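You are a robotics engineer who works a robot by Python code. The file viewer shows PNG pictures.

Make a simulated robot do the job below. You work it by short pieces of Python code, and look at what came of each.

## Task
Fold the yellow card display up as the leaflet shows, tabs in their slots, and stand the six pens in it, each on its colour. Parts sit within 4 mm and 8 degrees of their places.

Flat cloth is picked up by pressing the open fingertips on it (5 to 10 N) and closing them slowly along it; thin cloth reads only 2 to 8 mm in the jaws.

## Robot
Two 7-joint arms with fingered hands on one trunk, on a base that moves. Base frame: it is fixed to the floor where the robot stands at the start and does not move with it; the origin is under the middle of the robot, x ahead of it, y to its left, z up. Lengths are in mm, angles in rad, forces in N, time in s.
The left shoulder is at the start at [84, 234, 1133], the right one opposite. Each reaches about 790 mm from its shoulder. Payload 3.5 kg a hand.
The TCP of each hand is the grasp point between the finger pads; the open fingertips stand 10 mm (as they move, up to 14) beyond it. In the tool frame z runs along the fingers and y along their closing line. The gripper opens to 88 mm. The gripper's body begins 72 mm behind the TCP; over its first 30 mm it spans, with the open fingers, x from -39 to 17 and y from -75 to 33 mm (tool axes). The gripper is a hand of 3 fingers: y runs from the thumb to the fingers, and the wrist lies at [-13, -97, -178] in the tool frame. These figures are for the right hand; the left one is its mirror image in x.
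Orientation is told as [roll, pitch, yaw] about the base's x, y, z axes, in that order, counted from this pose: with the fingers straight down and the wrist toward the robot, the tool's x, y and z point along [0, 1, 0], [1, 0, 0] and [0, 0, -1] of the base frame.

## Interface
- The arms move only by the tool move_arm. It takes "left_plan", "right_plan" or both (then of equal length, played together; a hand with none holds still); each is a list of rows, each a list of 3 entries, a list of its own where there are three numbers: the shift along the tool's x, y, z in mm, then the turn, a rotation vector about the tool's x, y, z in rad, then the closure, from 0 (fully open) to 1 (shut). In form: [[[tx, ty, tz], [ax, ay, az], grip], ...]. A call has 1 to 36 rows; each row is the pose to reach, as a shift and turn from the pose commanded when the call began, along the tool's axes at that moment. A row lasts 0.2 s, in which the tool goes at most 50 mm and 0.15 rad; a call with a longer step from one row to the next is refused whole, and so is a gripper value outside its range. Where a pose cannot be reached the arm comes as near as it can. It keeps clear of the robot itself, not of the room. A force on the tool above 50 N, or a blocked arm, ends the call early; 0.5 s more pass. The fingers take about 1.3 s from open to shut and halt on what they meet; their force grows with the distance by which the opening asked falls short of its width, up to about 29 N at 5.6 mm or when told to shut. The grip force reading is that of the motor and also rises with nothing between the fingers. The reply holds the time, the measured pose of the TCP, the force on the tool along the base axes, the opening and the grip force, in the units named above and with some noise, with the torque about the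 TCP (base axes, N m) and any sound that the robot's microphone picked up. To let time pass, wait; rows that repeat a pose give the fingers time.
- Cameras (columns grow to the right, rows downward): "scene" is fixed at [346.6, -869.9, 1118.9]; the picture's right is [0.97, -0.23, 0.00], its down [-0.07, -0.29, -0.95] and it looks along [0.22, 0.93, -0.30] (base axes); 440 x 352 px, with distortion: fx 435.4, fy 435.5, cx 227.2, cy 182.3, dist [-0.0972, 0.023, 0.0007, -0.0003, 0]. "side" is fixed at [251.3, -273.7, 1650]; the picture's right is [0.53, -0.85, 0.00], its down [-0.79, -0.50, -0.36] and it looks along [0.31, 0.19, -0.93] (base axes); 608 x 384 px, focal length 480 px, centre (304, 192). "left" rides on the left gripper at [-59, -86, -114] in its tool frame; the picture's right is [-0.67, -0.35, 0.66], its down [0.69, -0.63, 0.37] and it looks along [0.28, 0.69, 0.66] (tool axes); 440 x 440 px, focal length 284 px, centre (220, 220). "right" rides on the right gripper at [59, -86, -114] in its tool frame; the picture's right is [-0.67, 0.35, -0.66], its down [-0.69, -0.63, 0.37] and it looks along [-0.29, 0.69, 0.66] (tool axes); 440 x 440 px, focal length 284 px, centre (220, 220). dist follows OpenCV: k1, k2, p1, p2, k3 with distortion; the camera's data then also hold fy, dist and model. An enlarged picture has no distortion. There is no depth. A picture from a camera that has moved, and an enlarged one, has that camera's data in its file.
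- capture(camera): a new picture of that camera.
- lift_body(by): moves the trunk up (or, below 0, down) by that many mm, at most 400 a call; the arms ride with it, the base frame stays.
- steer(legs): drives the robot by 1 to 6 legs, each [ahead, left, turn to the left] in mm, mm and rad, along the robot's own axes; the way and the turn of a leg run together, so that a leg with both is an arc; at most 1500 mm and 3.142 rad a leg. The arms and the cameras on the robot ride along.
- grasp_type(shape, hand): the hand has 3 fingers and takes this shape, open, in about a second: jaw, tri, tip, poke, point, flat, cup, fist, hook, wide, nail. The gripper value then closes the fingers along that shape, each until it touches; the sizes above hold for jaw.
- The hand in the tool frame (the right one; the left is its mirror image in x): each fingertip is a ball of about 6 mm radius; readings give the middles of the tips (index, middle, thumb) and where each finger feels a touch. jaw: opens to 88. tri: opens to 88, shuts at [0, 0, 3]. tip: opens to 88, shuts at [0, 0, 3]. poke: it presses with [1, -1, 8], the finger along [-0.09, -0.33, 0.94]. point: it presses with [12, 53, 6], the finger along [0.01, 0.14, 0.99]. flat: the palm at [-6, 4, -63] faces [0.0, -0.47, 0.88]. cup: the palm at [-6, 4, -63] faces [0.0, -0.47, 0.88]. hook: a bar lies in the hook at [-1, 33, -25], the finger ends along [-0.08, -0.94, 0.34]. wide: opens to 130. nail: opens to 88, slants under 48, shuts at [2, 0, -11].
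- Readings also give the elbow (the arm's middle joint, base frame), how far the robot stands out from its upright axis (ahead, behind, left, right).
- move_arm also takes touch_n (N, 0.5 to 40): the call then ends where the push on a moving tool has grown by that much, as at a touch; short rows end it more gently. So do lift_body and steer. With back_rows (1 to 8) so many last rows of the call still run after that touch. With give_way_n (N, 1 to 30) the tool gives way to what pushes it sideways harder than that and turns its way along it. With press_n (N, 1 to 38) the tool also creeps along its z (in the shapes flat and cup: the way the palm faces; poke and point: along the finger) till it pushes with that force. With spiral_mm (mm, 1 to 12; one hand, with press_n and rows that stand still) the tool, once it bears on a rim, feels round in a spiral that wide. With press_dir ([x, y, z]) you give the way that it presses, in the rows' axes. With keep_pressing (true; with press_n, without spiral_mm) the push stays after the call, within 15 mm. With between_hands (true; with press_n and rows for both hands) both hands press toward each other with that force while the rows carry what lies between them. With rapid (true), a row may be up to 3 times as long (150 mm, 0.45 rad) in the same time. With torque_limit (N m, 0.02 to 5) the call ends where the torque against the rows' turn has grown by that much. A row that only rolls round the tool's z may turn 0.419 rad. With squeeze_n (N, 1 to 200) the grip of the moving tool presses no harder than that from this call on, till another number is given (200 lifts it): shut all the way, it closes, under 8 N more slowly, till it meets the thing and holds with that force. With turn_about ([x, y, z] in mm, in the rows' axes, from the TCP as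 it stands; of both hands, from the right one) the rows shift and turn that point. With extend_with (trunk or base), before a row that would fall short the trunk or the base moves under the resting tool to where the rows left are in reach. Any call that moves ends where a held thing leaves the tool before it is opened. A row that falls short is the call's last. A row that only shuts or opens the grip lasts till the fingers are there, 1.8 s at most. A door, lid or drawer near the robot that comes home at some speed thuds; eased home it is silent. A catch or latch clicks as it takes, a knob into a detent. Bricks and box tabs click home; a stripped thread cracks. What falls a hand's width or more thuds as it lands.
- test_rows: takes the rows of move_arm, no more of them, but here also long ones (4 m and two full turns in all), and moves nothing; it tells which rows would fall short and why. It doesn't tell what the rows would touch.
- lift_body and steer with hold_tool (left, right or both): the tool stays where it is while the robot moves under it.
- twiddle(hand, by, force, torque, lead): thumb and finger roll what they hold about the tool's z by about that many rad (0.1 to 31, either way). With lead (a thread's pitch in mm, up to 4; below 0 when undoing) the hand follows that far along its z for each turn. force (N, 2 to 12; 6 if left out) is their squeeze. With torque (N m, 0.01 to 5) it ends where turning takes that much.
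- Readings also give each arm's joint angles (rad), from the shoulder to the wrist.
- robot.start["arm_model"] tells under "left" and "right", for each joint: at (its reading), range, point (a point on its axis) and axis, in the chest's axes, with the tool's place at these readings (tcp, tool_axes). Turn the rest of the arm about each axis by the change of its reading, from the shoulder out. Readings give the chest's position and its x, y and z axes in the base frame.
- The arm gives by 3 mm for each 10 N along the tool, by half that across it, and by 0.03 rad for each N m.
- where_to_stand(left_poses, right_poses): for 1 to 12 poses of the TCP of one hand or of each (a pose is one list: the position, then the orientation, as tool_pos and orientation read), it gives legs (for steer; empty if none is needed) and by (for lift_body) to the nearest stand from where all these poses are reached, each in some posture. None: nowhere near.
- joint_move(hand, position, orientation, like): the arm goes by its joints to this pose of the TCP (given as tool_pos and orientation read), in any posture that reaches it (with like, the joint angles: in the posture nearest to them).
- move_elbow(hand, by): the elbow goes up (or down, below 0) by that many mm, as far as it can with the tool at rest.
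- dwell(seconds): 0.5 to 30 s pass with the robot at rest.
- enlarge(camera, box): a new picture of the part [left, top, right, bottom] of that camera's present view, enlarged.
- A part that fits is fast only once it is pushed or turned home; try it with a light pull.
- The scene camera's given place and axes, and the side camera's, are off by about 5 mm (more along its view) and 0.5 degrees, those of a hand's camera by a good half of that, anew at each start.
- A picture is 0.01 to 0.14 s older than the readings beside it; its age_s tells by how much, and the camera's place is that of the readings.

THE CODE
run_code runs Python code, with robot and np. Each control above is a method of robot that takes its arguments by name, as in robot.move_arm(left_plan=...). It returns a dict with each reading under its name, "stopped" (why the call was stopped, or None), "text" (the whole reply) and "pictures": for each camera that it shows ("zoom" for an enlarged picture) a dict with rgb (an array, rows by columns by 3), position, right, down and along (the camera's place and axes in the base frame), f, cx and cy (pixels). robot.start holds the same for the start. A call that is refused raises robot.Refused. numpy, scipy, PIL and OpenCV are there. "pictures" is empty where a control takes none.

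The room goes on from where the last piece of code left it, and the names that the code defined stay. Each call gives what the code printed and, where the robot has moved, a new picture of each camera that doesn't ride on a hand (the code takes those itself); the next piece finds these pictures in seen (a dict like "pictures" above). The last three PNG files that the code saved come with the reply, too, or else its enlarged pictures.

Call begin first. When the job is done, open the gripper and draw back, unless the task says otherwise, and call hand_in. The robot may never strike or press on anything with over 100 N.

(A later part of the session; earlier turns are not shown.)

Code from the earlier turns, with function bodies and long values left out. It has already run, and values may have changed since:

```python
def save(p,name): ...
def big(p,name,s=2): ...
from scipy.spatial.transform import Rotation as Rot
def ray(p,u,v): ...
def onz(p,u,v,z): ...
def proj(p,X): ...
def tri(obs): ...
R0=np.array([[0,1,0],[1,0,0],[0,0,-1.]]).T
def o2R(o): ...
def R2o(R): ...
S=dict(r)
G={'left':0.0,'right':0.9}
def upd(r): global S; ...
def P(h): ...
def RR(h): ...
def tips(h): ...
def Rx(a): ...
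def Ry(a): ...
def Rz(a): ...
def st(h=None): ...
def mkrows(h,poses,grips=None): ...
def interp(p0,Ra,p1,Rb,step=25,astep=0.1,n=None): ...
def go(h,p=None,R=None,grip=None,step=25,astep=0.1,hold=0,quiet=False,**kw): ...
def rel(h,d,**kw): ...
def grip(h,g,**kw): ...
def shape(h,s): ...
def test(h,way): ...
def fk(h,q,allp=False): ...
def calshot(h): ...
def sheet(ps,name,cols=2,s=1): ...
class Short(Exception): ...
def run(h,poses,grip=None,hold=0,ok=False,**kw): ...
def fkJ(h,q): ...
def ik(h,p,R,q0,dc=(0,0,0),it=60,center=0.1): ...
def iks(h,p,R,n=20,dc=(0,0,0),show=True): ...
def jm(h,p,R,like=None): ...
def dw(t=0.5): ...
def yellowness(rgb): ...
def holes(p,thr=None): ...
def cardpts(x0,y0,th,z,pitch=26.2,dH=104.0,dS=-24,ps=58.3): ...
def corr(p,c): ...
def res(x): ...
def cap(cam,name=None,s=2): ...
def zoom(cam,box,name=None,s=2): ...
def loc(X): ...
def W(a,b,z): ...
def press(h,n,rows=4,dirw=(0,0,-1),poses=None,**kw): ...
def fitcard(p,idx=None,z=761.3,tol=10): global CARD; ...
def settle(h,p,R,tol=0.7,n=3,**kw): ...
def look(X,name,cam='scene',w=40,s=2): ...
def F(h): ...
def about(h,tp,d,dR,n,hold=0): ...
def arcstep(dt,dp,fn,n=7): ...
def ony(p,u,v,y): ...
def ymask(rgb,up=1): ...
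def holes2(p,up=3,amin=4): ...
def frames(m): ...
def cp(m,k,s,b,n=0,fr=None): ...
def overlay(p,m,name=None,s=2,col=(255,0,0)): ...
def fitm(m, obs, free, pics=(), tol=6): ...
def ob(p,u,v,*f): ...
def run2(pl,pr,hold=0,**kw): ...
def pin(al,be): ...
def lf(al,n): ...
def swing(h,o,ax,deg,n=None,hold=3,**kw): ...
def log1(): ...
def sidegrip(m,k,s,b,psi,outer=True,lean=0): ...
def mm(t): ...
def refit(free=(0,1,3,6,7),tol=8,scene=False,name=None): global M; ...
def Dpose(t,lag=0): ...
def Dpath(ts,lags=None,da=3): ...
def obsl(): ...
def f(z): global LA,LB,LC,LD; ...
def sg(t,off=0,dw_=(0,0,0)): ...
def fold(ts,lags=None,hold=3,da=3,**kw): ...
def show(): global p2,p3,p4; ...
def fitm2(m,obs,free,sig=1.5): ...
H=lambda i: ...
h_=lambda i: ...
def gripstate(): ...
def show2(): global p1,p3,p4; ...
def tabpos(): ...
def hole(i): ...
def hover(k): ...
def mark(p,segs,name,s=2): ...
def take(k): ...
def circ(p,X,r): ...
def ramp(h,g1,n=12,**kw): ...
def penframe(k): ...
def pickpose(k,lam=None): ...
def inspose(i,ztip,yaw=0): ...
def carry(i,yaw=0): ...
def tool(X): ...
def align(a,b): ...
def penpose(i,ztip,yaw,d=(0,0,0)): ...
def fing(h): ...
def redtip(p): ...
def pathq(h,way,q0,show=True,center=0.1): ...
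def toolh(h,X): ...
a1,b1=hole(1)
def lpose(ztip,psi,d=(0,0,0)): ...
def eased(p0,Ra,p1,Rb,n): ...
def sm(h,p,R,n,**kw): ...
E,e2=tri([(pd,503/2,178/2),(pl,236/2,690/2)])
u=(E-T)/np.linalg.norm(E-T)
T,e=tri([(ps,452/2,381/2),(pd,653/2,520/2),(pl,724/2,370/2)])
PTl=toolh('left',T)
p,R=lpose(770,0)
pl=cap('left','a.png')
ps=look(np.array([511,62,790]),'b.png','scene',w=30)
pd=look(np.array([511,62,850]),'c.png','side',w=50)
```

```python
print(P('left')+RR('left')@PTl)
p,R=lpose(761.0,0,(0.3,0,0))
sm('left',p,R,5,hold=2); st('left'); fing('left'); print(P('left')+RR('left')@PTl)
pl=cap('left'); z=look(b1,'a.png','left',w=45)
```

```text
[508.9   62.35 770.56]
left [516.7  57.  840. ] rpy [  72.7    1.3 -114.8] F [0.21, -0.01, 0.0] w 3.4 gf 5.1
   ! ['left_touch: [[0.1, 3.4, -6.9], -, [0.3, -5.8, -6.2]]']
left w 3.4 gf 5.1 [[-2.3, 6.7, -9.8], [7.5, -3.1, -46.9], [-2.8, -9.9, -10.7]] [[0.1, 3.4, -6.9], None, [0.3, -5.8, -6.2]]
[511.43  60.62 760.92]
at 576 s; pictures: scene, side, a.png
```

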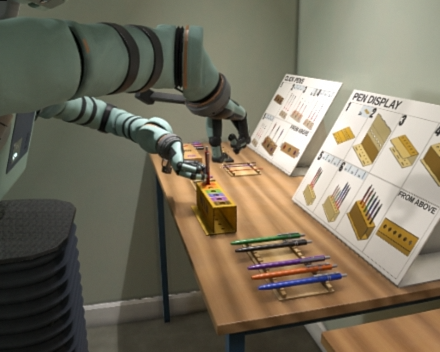

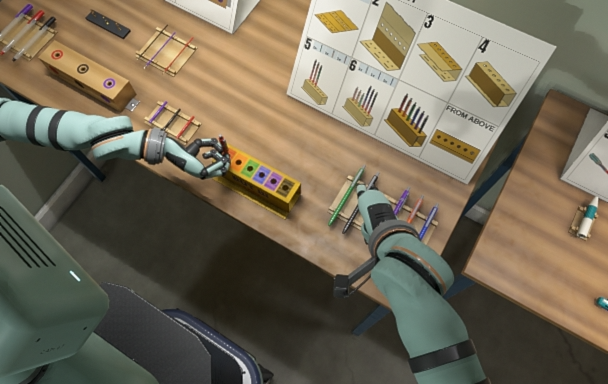

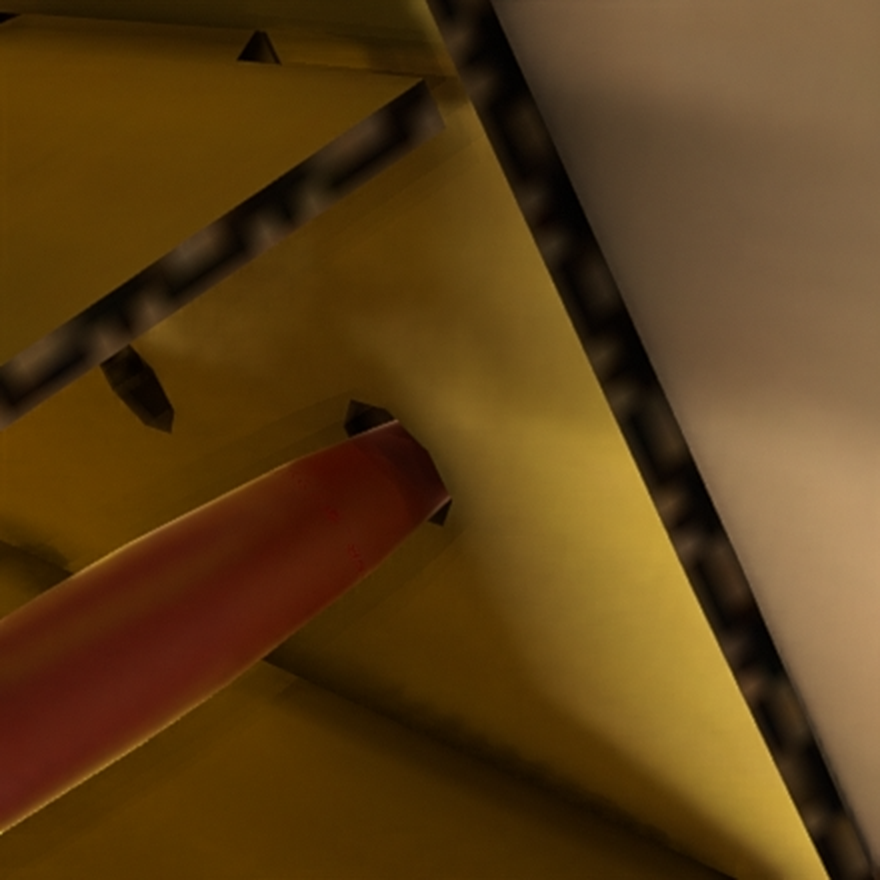

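```python
G['left']=0.93
ramp('left',0.77,6); dw(0.5); fing('left')
d=-RR('left')[:,2]; d[2]=0.15; d/=np.linalg.norm(d)
rel('left',d*40,step=8)
pl=cap('left','a.png'); z=look(b1,'b.png','left',w=45)
pd=look(np.array([511,62,860]),'c.png','side',w=40)
```

```text
left [516.7  57.  840.1] rpy [  72.6    1.3 -114.9] F [0.06, 0.0, -0.11] w 19.4 gf 0.0
left w 18.9 gf 0.0 [[-1.7, 16.3, -10.2], [7.3, -2.3, -39.7], [-2.1, -15.5, -11.2]] [[0.1, 3.4, -6.9], None, [0.3, -5.8, -6.2]]
left [481.2  74.  846. ] rpy [  72.6    1.3 -114.9] F [0.0, -0.5, -0.2] w 18.9 gf 0.1
at 580 s; pictures: scene, side, a.png, b.png, c.png
```

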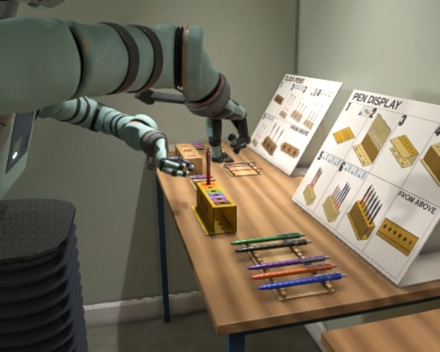

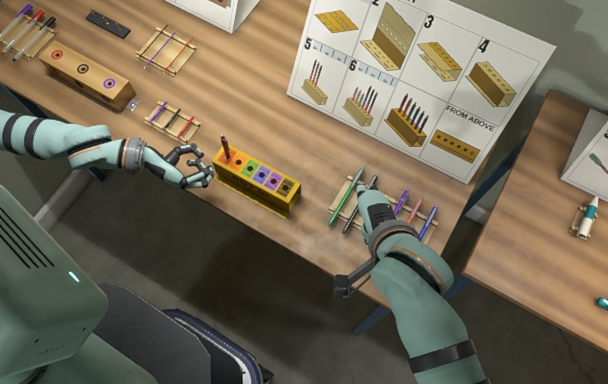

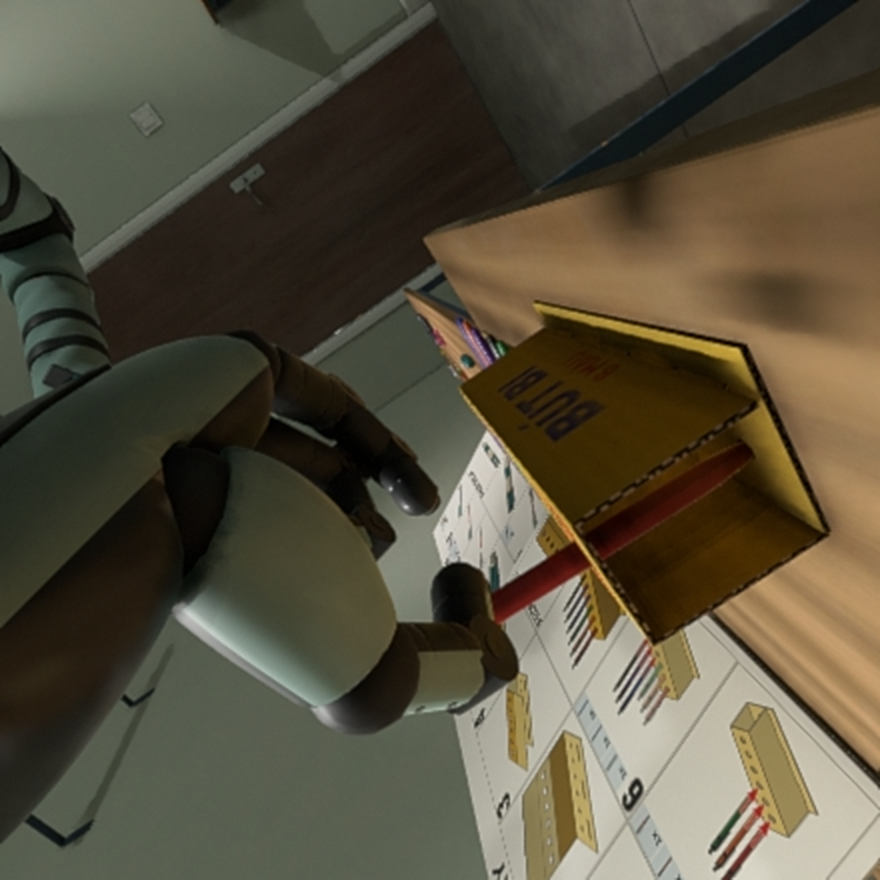

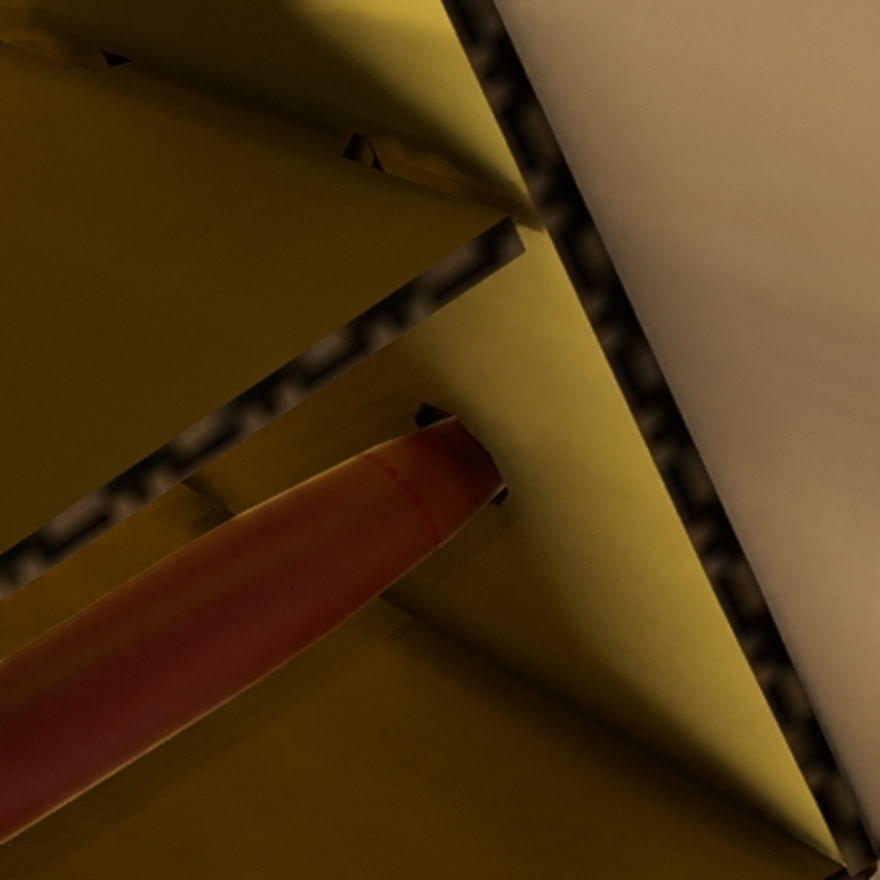

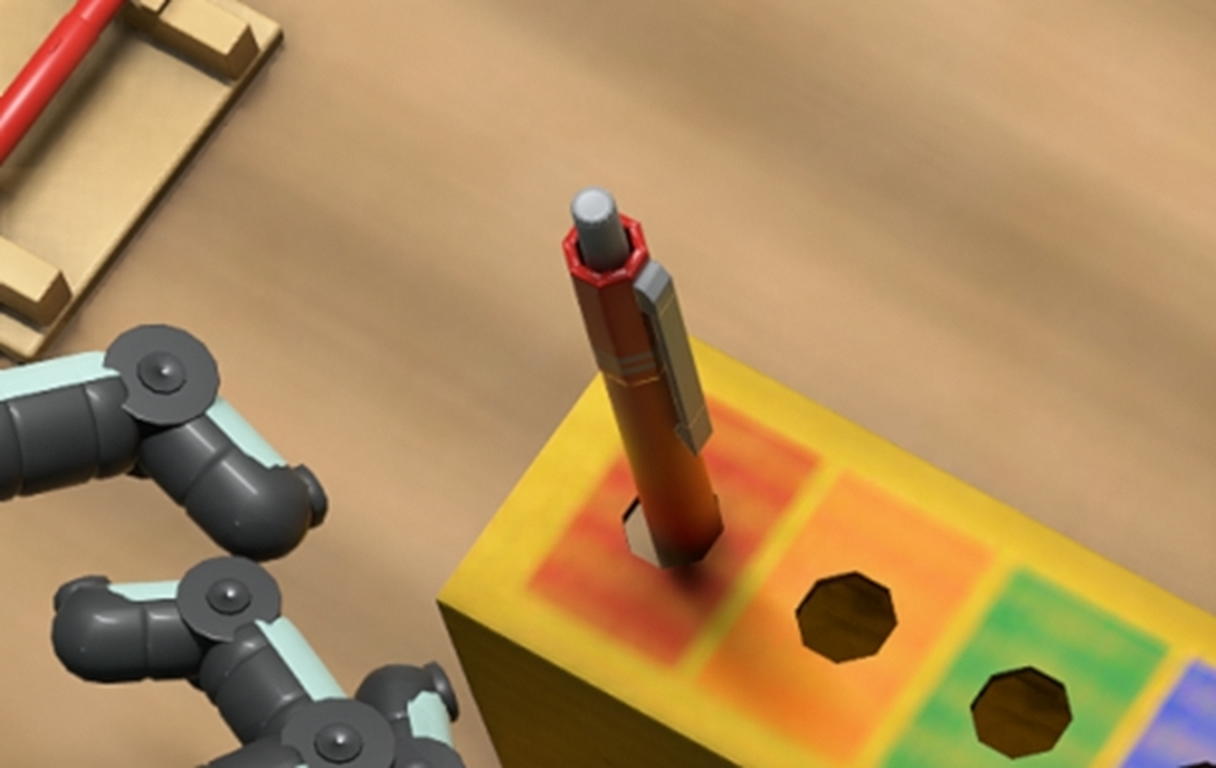

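```python
R30=Rz(30)@R0
way=[([470,100,900],RR('left')),([490,110,960],Rz(-40)@Ry(-25)@R0),([511,62,945],R30),([511,62,888],R30),([511,62,888],Rz(-57)@R0)]
pathq('left',way,S['left_joint angles'],center=0.05)
poses=[];p0,Ra=P('left'),RR('left')
for p,R in way:
    poses+=interp(p0,Ra,p,R,40,0.15); p0,Ra=np.array(p,float),R
print(len(poses)); print(robot.test_rows(left_plan=mkrows('left',poses[:36]))['text'])
```

```text
[470 100 900] [ 0.61  1.17 -0.39  2.43 -2.11  0.58  1.66] err 0.0 margin 0.08 elbow [217. 498. 907.]
   [490 110 960] [ 0.92  0.67 -0.07  2.4  -2.84  1.88  2.92] err 0.0 margin 0.02 elbow [312. 385. 850.]
   [511  62 945] [ 1.69  0.78 -0.82  2.04 -2.84  2.84  2.98] err 238.7 margin 0.02 elbow [ 407.  334. 1041.]
   [511  62 888] [ 1.5   0.75 -0.78  2.11 -2.84  2.76  2.98] err 265.2 margin 0.02 elbow [398. 345. 986.]
   [511  62 888] [ 1.22  0.76 -0.53  2.01 -2.52  1.81  2.79] err 0.0 margin 0.21 elbow [364. 374. 920.]
35
left hand would fall short: row 14, 15, 16, 17, 18, 19, 20, 21, 22, 23, 24, 25, 26, 27, 28, 29, 30, 31, 32 (row 14: joint 5, 7 at its end (1 is at the shoulder); short by 4.0 mm and 0.087 rad; another posture of the arm reaches the last pose; with extend_with the robot looks for a place from which the rows are in reach)
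left fingertips at the last pose, as now bent (base frame): [[518.0, 48.0, 899.0], [515.0, 69.0, 929.0], [500.0, 74.0, 900.0]]
at 580 s; pictures: scene, side
```

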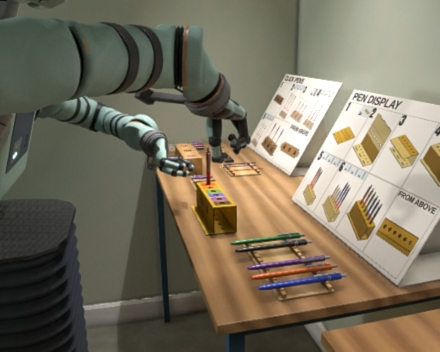

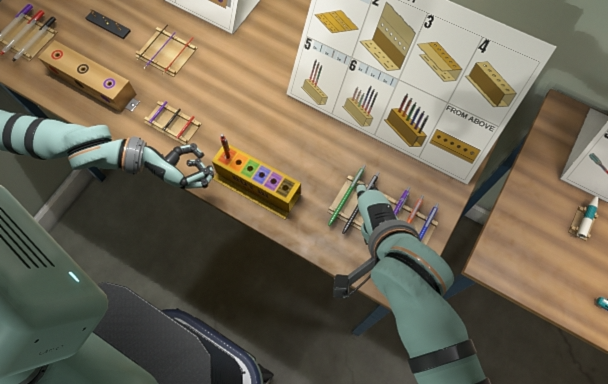

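```python
ps=look(np.array([511,62,890]),'b.png','scene',w=25)
X=onz(pd,595/2,208/2,906.4); print(X)
Xc=onz(pd,606/2,250/2,896); Xk=onz(pd,655/2,282/2,893.5); print(Xc,Xk,np.degrees(np.arctan2(*(Xk-Xc)[[1,0]])))
way=[([470,100,900],RR('left')),([490,110,950],Rz(-55)@Ry(-35)@R0),([511,62,945],Rz(-60)@R0),([511,62,905],Rz(-60)@R0),([511,62,905],Rz(-150)@R0)]
pathq('left',way,S['left_joint angles'],center=0.05)
poses=[];p0,Ra=P('left'),RR('left')
for p,R in way:
    poses+=interp(p0,Ra,p,R,40,0.15); p0,Ra=np.array(p,float),R
print(len(poses)); print(robot.test_rows(left_plan=mkrows('left',poses[:36]))['text'])
```

```text
[512.66  57.06 906.4 ]
[512.53  57.4  896.  ] [513.04  51.25 893.5 ] -85.23621754214521
   [470 100 900] [ 0.61  1.17 -0.39  2.43 -2.11  0.58  1.66] err 0.0 margin 0.08 elbow [217. 498. 907.]
   [490 110 950] [ 0.74  0.6   0.06  2.32 -2.43  1.54  2.66] err 0.0 margin 0.19 elbow [270. 384. 811.]
   [511  62 945] [ 1.37  0.8  -0.51  1.96 -2.39  1.87  2.75] err 0.0 margin 0.25 elbow [381. 373. 964.]
   [511  62 905] [ 1.28  0.81 -0.56  1.99 -2.41  1.76  2.78] err 0.0 margin 0.22 elbow [370. 381. 943.]
   [511  62 905] [ 1.89  0.77 -1.38  1.31 -1.42  1.98  0.82] err 0.0 margin 0.88 elbow [ 410.  314. 1084.]
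29
every row is in reach
left fingertips at the last pose, as now bent (base frame): [[496.0, 56.0, 916.0], [517.0, 58.0, 946.0], [524.0, 72.0, 917.0]]
at 580 s; pictures: scene, side, b.png
```

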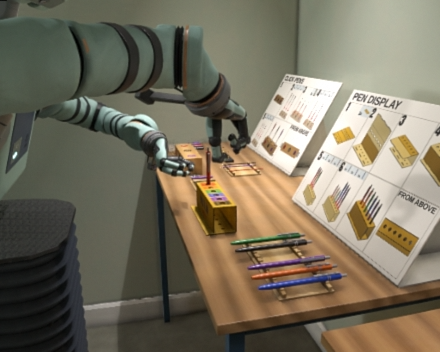

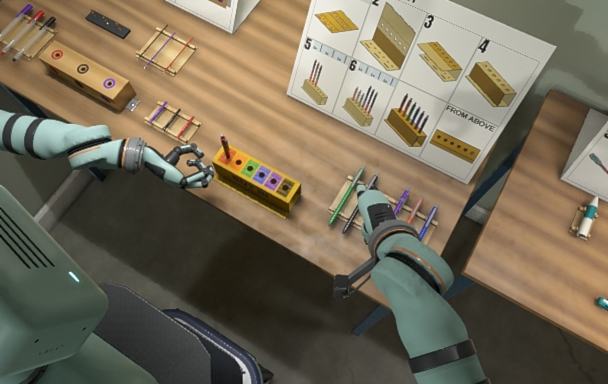

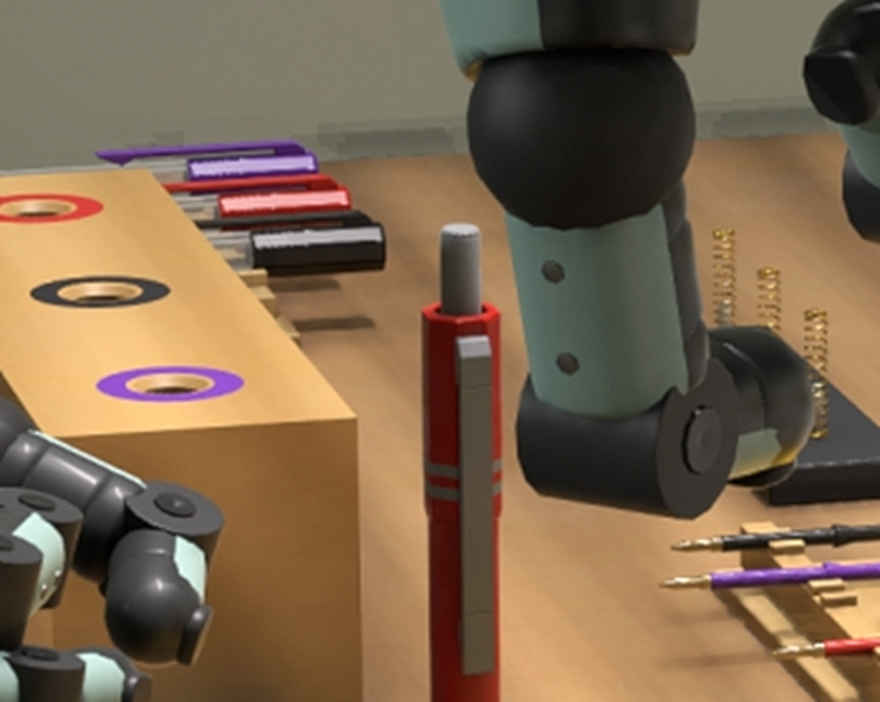

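```python
X,e=tri([(pd,595/2,208/2),(ps,460/2,229/2)]); print(X,e)
go('left',[470,100,900],step=20,quiet=True)
go('left',[490,110,955],Rz(-55)@Ry(-35)@R0,step=20,quiet=True)
go('left',[500,90,965],Rz(-58)@R0,step=20,quiet=True)
shape('left','tip'); grip('left',0.8); fing('left')
Rt=Rz(-58)@R0
go('left',[X[0],X[1],925],Rt,step=15,quiet=True); settle('left',np.array([X[0],X[1],925.]),Rt,step=5); print(tips('left'))
cap('left','a.png'); look(X,'b.png','scene',w=25); look(X,'c.png','side',w=40)
```

```text
[512.81  57.09 906.35] [0.1, 0.1]
left [498.9  88.9 965.4] rpy [ -0.2   0.2 -57.9] F [0.03, -0.12, -0.08] w 19.3 gf 0.0
left w 19.3 gf 0.0 [[-0.5, 12.3, 3.7], [7.3, -2.3, -39.7], [-1.1, -16.3, 2.2]] [[0.1, 3.4, -6.9], None, [0.3, -5.8, -6.2]]
left [513.3  55.7 924.8] rpy [ -0.2   0.3 -57.9] F [0.37, -0.42, -0.28] w 17.4 gf 0.0
[[519.37  43.01 921.32]
 [518.13  62.71 963.8 ]
 [504.01  68.78 922.  ]]
at 595 s; pictures: scene, side, a.png, b.png, c.png
```

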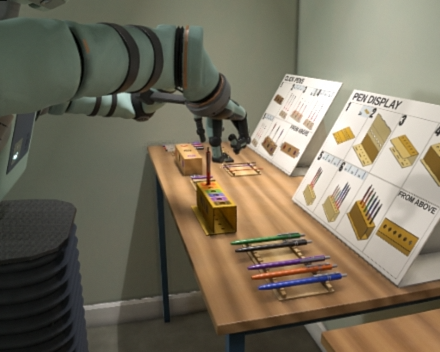

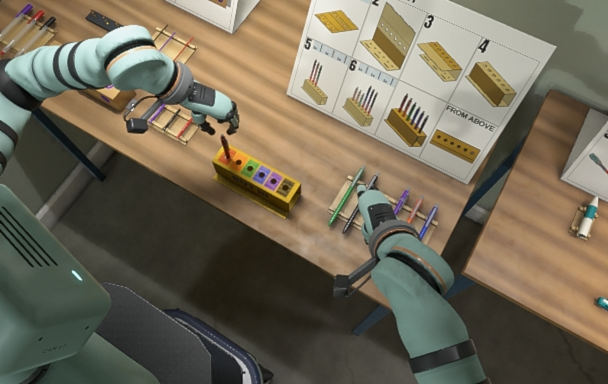

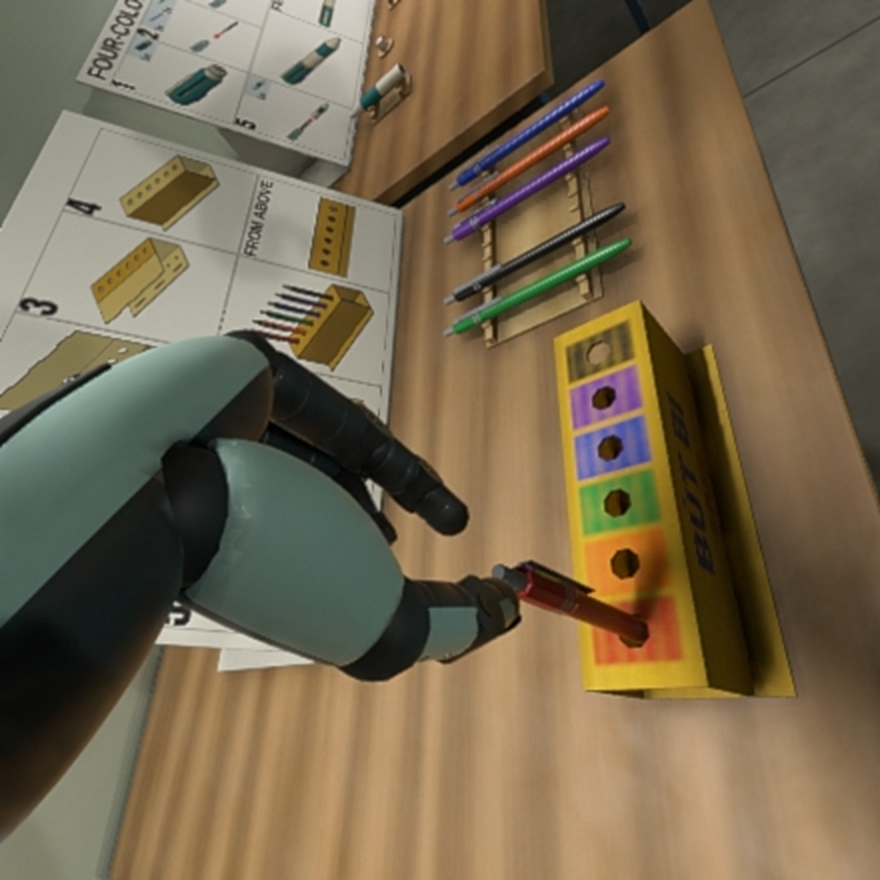

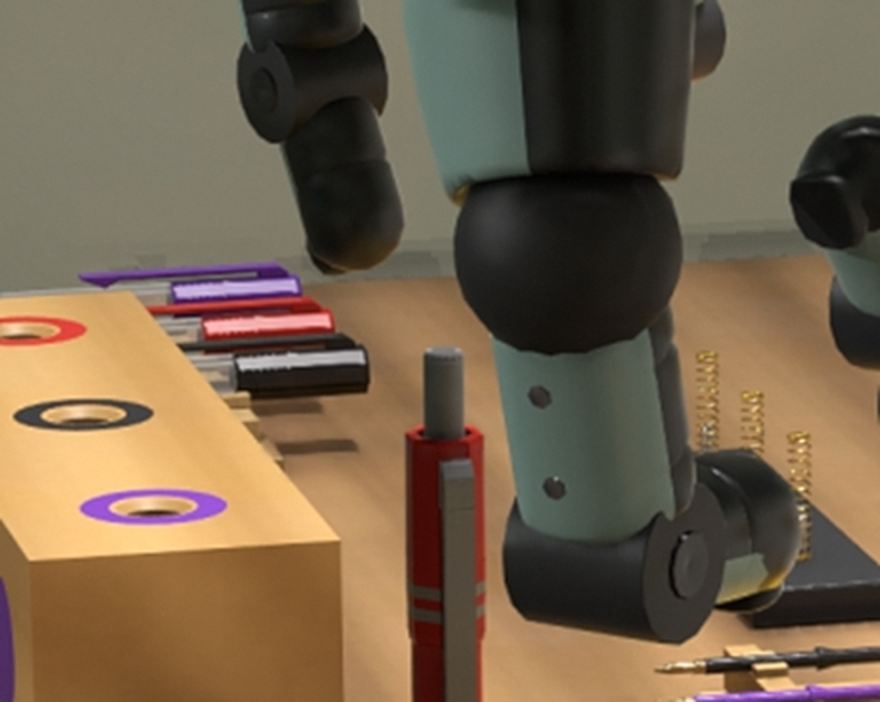

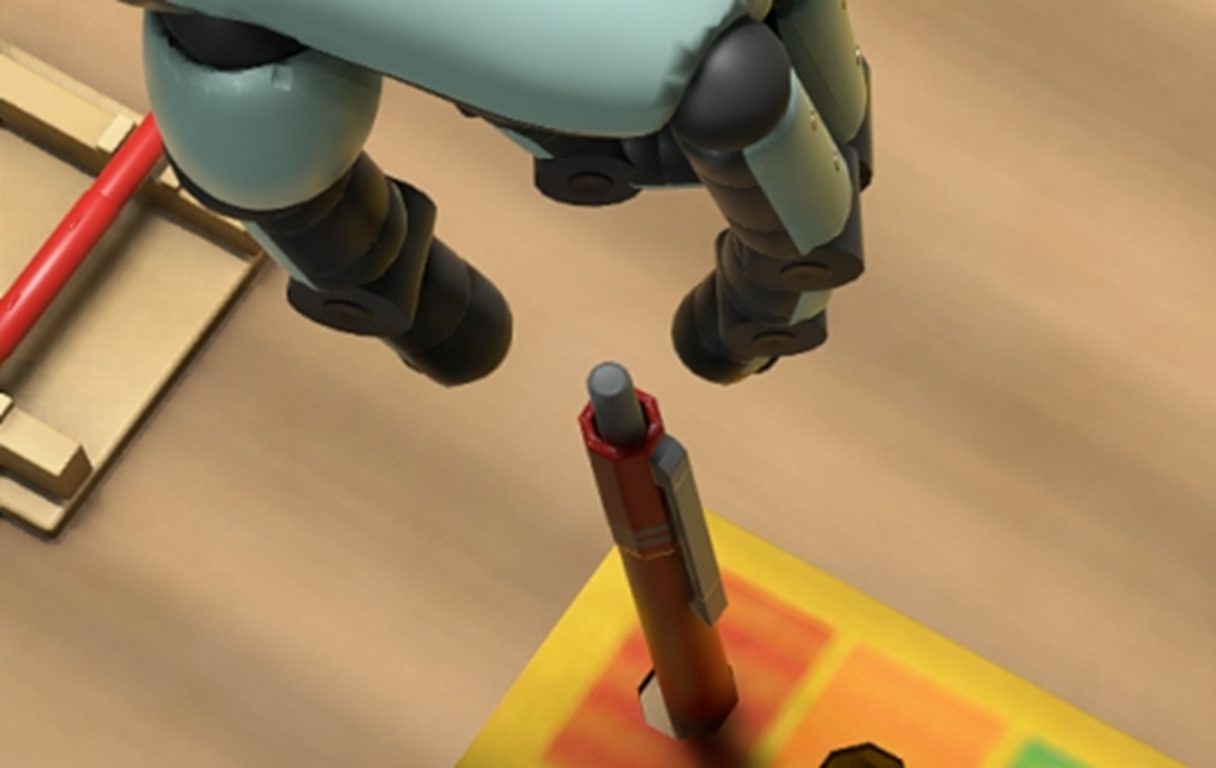

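```python
TO=np.array([-1.0,-1.0,3.0])
Rt=Rz(-85)@R0
c=np.array([512.6,57.6,889.5])+Rt[:,1]*1.8
grip('left',0.76)
go('left',c-Rt@TO+[0,0,30],Rt,step=15,quiet=True); settle('left',c-Rt@TO+[0,0,30],Rt,step=5)
go('left',c-Rt@TO,Rt,step=6,quiet=True); settle('left',c-Rt@TO,Rt,step=5); print(tips('left'),c)
cap('left','a.png'); look(X,'b.png','scene',w=25); look(X,'c.png','side',w=40)
```

```text
left [513.3  55.7 924.7] rpy [ -0.2   0.3 -57.9] F [-0.02, -0.25, 0.01] w 19.4 gf 0.0
left [514.1  54.3 922.6] rpy [  0.1  -0.1 -85.1] F [-0.06, -0.14, 0.06] w 20.0 gf 0.1
left [513.9  55.3 893. ] rpy [ -0.1   0.1 -85.1] F [-0.42, -0.41, 0.14] w 20.0 gf 0.0
[[515.59  39.09 888.98]
 [521.34  59.51 931.99]
 [512.55  72.05 890.12]] [512.76  55.81 889.5 ]
at 603 s; pictures: scene, side, a.png, b.png, c.png
```

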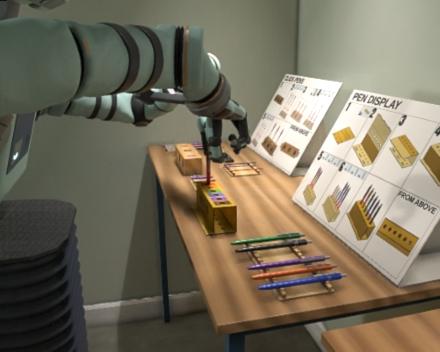

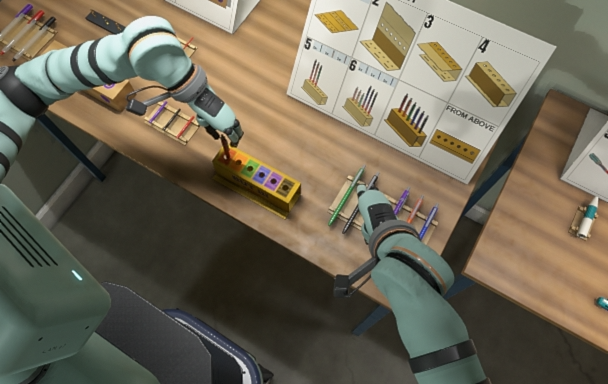

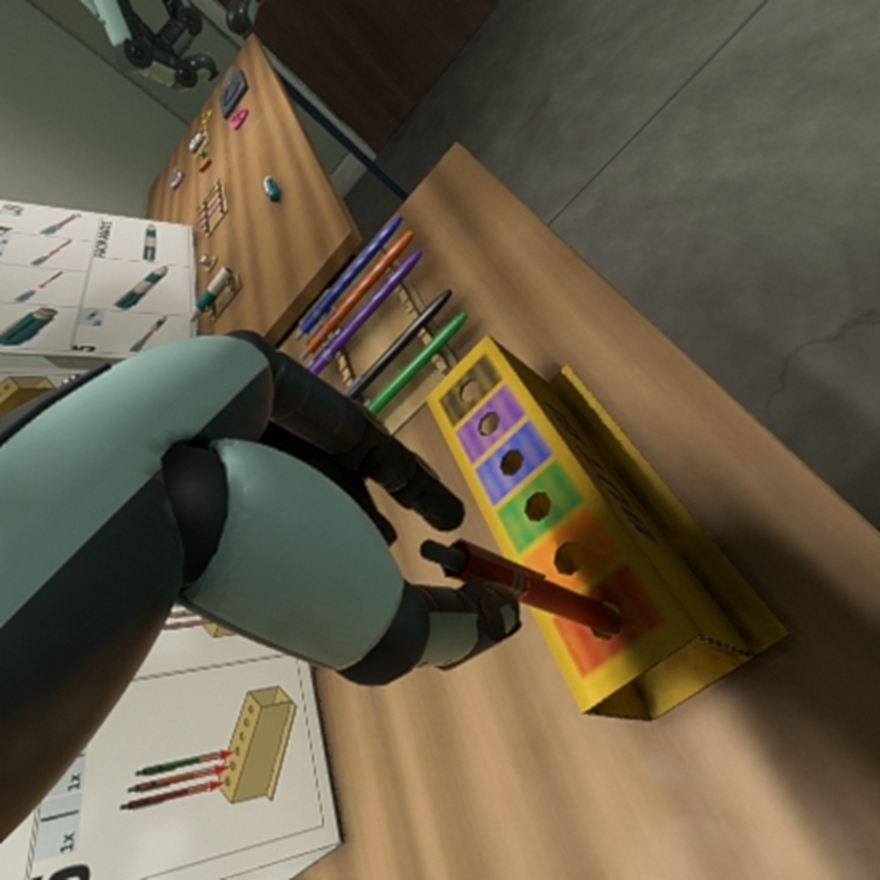

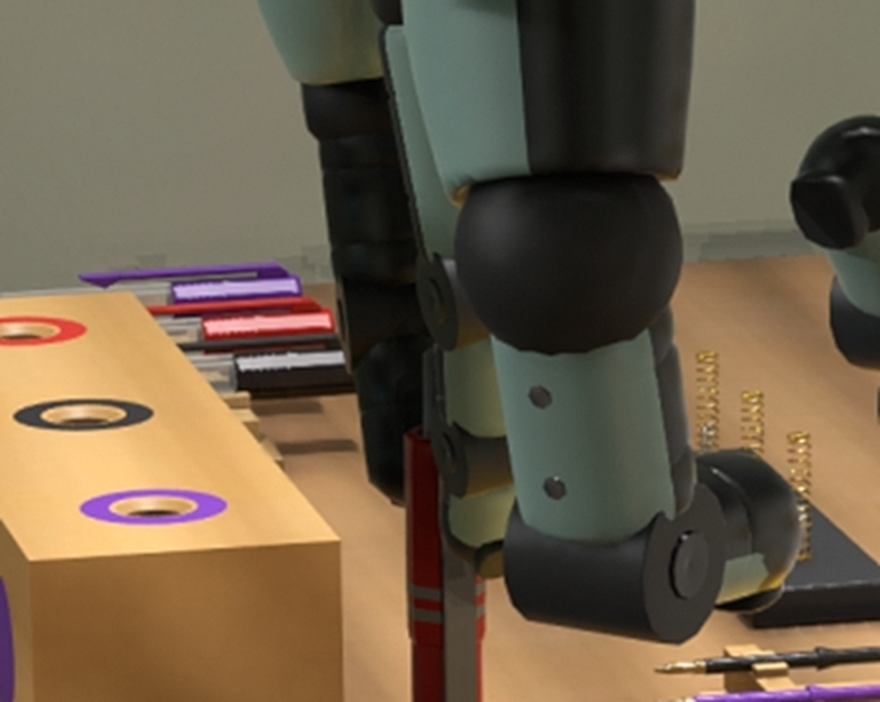

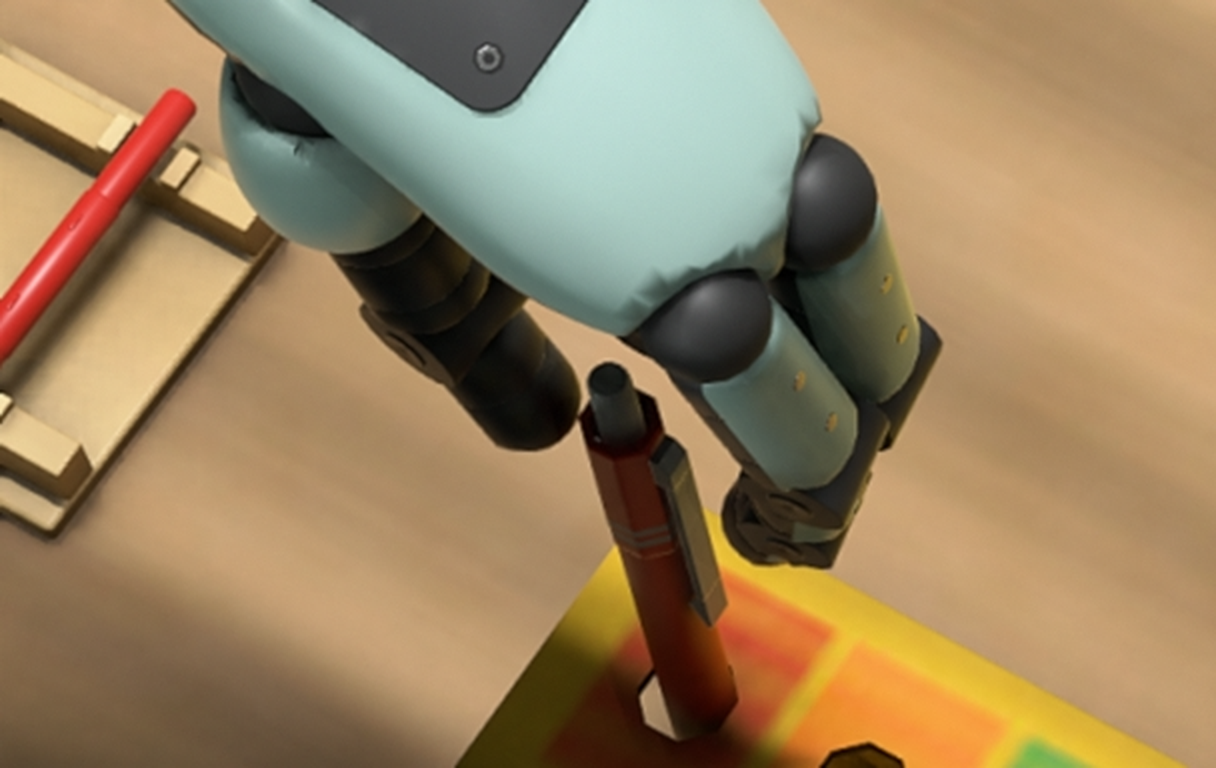

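```python
ramp('left',0.86,4,squeeze_n=2.5); fing('left')
ramp('left',0.93,6); dw(0.5); fing('left'); print(S['last']['text'])
cap('left','a.png'); look(X,'c.png','side',w=40)
```

```text
left [513.9  55.3 893.1] rpy [ -0.1   0.1 -85.1] F [-0.17, 0.0, -0.19] w 11.3 gf 0.1
left w 11.3 gf 0.1 [[0.2, 11.9, 3.7], [7.9, -2.8, -39.6], [0.3, -13.7, 3.2]] [[0.1, 3.4, -6.9], None, [0.3, -5.8, -6.2]]
left [513.9  55.2 893.1] rpy [ -0.1   0.1 -85.1] F [0.02, -0.02, 0.19] w 7.0 gf 2.6
   ! ['left_touch: [[-1.0, 5.7, 3.4], -, [0.3, -5.6, 2.7]]']
left w 7.0 gf 2.4 [[-1.0, 10.0, 4.6], [7.3, -3.3, -44.2], [-0.6, -12.0, 2.9]] [[-1.3, 6.4, 2.9], None, [0.6, -6.0, 2.3]]
time: 606.7
left_tool_pos: [513.9, 55.2, 893.1]
left_orientation: [-0.002, 0.001, -1.485]
left_contact_force: [-0.3, 0.0, 1.1]
left_mean force: [-0.21, -0.25, 0.35]
left_wrist_torque: [-0.02, 0.02, -0.01]
left_grip_width: 7.0
left_grasp_force: 2.4
left_shape: tip
left_fingertips: [[-1.0, 10.0, 4.6], [7.3, -3.3, -44.2], [-0.6, -12.0, 2.9]]
left_touch: [[-1.3, 6.4, 2.9], -, [0.6, -6.0, 2.3]]
left_joint angles: [1.337, 0.815, -0.63, 1.819, -2.08, 1.691, 2.299]
left_elbow: [374.0, 373.8, 956.6]
right_tool_pos: [498.5, -230.4, 950.1]
right_orientation: [-0.004, -0.173, 0.703]
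right_contact_force: [-0.2, 0.0, 0.4]
right_mean force: [-0.07, -0.04, 0.09]
right_wrist_torque: [0.03, -0.02, 0.01]
right_grip_width: 21.1
right_grasp_force: 0.1
right_shape: nail
right_fingertips: [[2.3, 17.1, -11.1], [-8.4, -2.1, -40.3], [2.7, -16.6, -11.3]]
right_joint angles: [1.326, 1.772, -0.82, 2.232, 1.918, -0.881, 0.461]
right_elbow: [196.0, -520.1, 1103.6]
trunk travel left (down, up): [-120.0, 334.0]
robot x, y, heading: [-1.2, -1.7, 0.002]
stands out: [577.0, 238.0, 449.0, 591.0]
chest position: [62.0, -0.3, 1033.0]
chest axes: [[0.956, 0.0002, -0.2934], [0.0, 1.0, 0.0007], [0.2934, -0.0007, 0.956]]
at 607 s; pictures: scene, side, a.png, c.png
```

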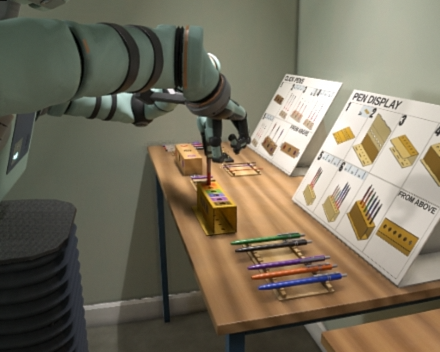

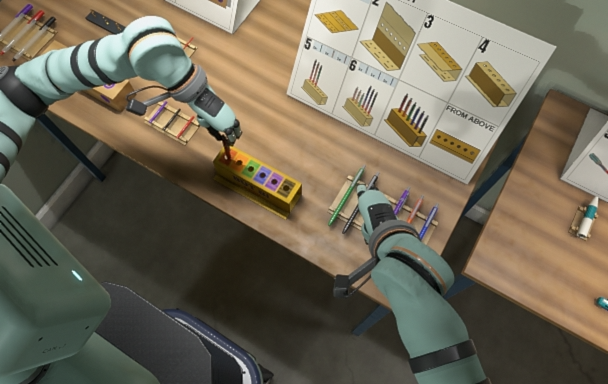

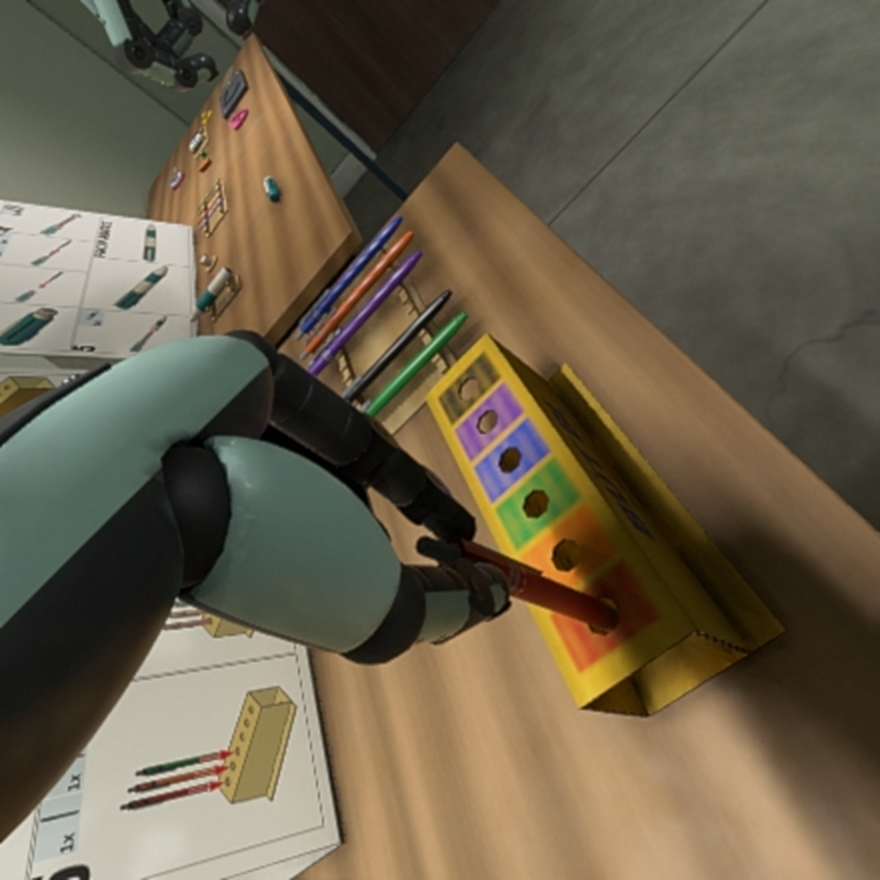

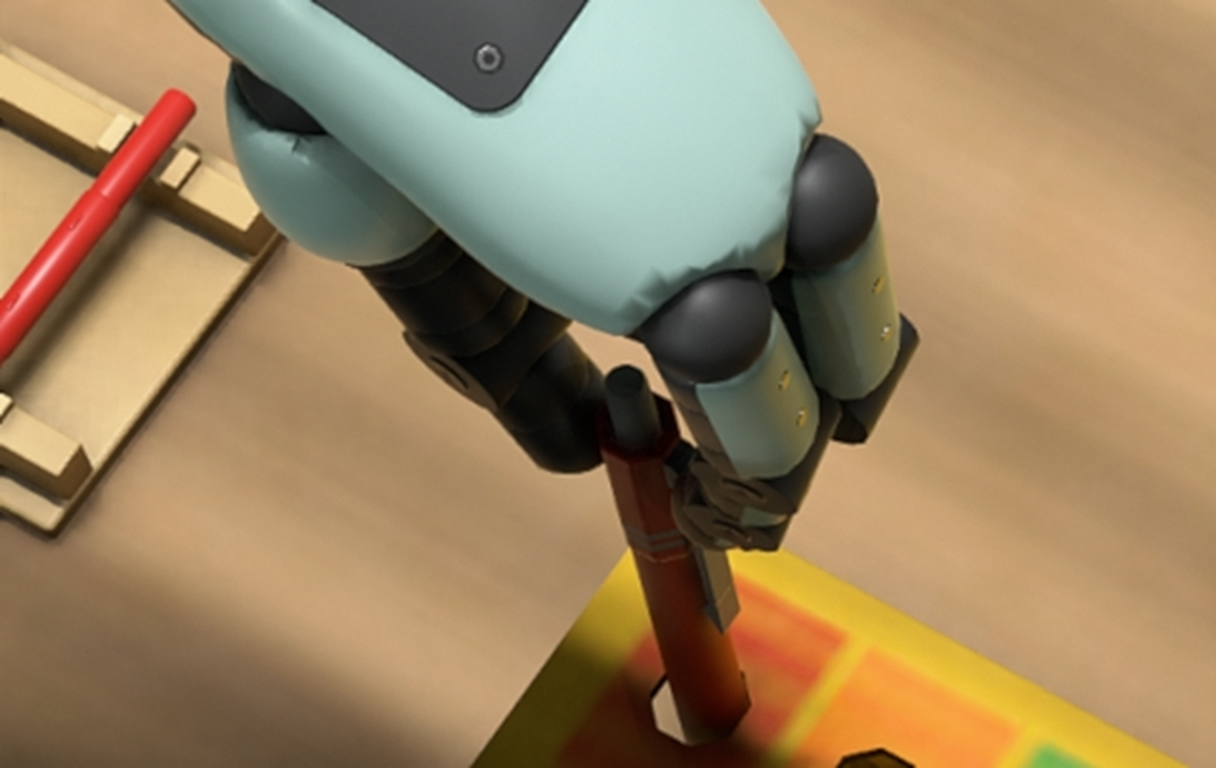

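```python
ax=np.array([-0.3,-1.2,3.0]); cur=P('left')+RR('left')@ax; print(cur)
d=np.array([511.0,60.7,cur[2]])-cur
run('left',about('left',ax,d,np.eye(3),3))
run('left',about('left',ax,[0,0,0],Rz(-47),12,hold=1)); st('left'); print(P('left')+RR('left')@ax)
cap('left','a.png'); look(X,'c.png','side',w=40)
```

```text
[513.49  56.37 890.1 ]
left [511.5  60.3 892.5] rpy [  -0.2   -0.3 -131.9] F [-0.1, 0.1, 1.0] w 7.0 gf 2.0
   ! ['left_touch: [[-1.2, 5.8, 4.2], -, [0.2, -5.4, 3.0]]']
[512.06  61.39 889.5 ]
at 610 s; pictures: scene, side, a.png, c.png
```

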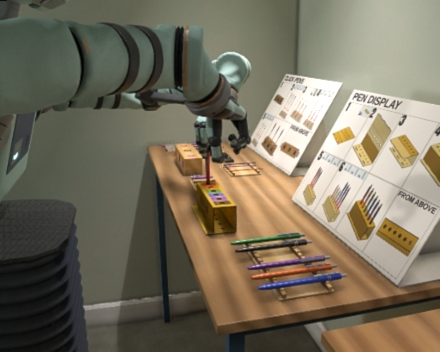

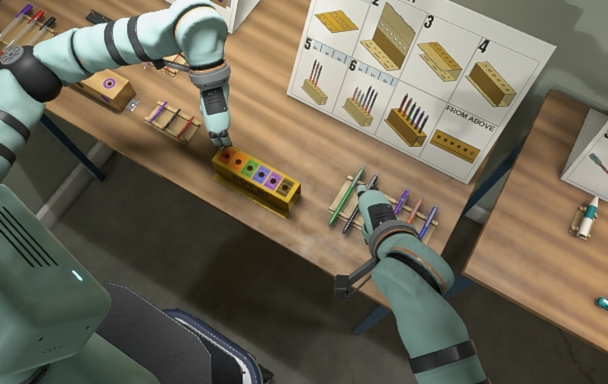

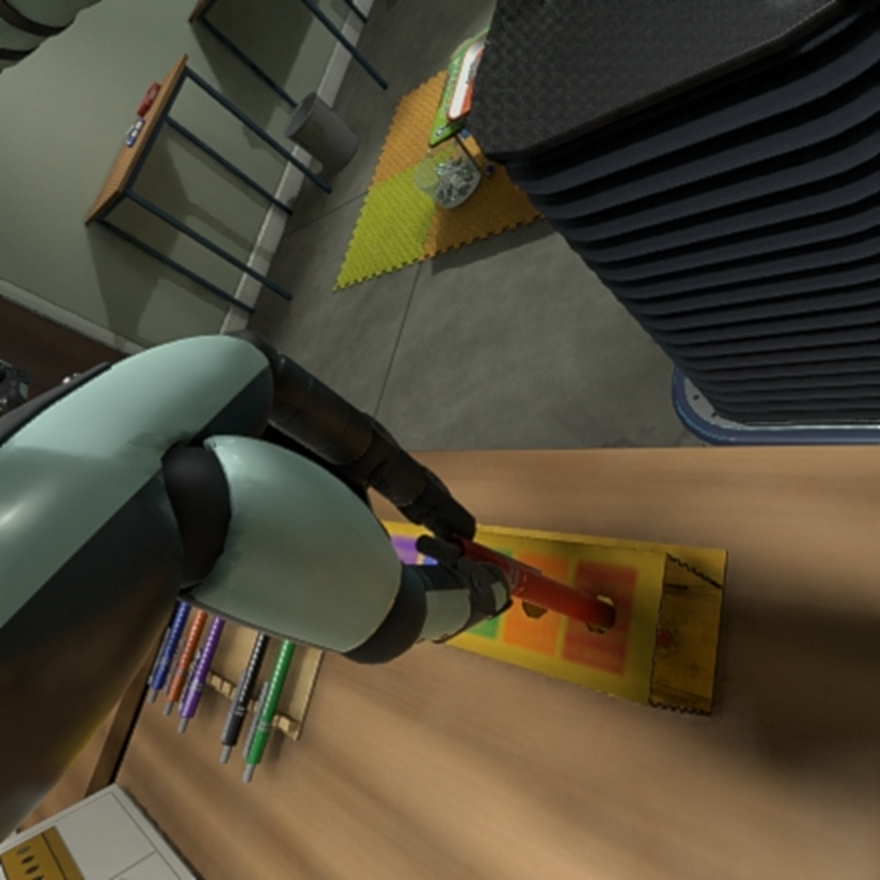

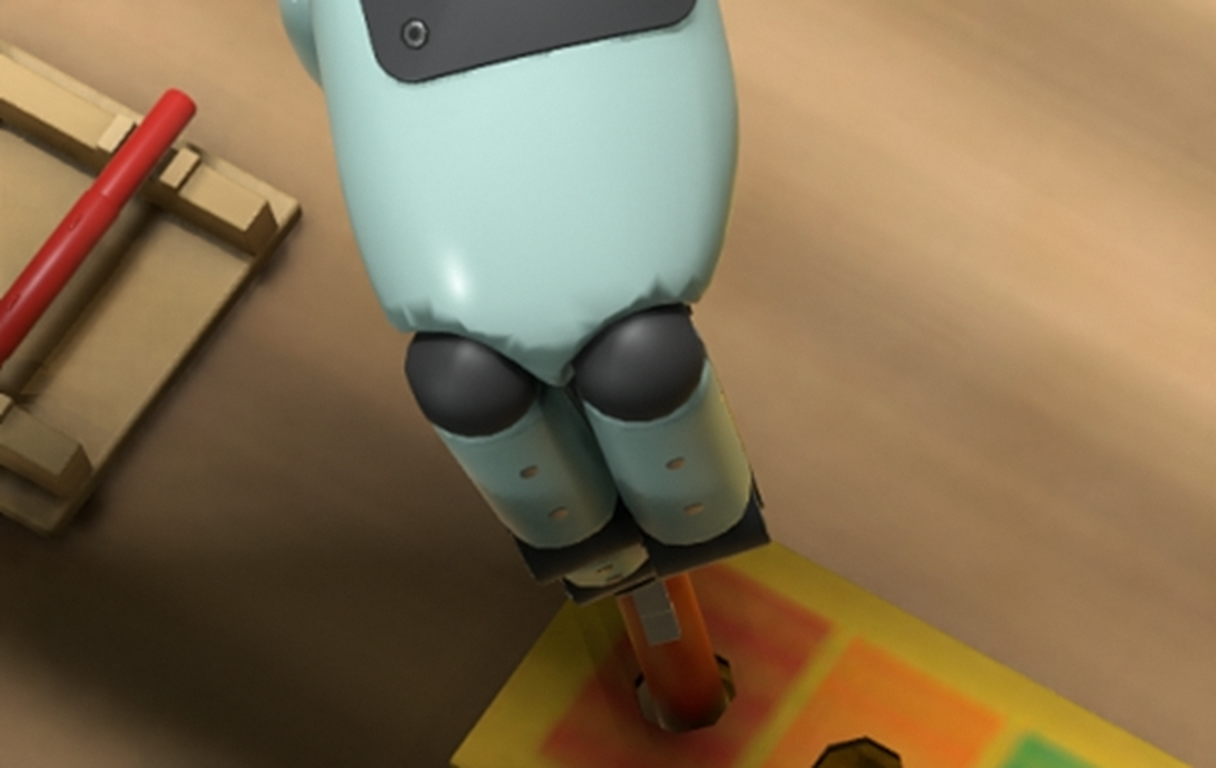

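```python
cur=P('left')+RR('left')@ax
d=np.array([510.3,61.8,cur[2]+0.4])-cur
run('left',about('left',ax,d,Rz(-46),12,hold=1)); st('left'); print(P('left')+RR('left')@ax)
ramp('left',0.76,6); 
rel('left',[0,0,45],step=10)
pl=cap('left','a.png'); pd=look(X,'c.png','side',w=25); ps=look(X-[0,0,20],'b.png','scene',w=25)
```

```text
left [509.4  60.2 893.4] rpy [  -0.2   -0.2 -178. ] F [0.6, 0.5, -0.6] w 7.0 gf 2.1
   ! ['left_touch: [[-1.4, 6.1, 4.2], -, [-0.1, -6.8, 3.6]]']
[510.58  60.55 890.4 ]
left [509.2  60.7 893.1] rpy [  -0.2   -0.2 -177.8] F [0.0, 0.0, 0.1] w 16.6 gf 0.0
left [508.5  60.3 937.3] rpy [  -0.2   -0.2 -177.8] F [1.0, -0.2, -0.3] w 16.6 gf 0.1
at 626 s; pictures: scene, side, a.png, c.png, b.png
```

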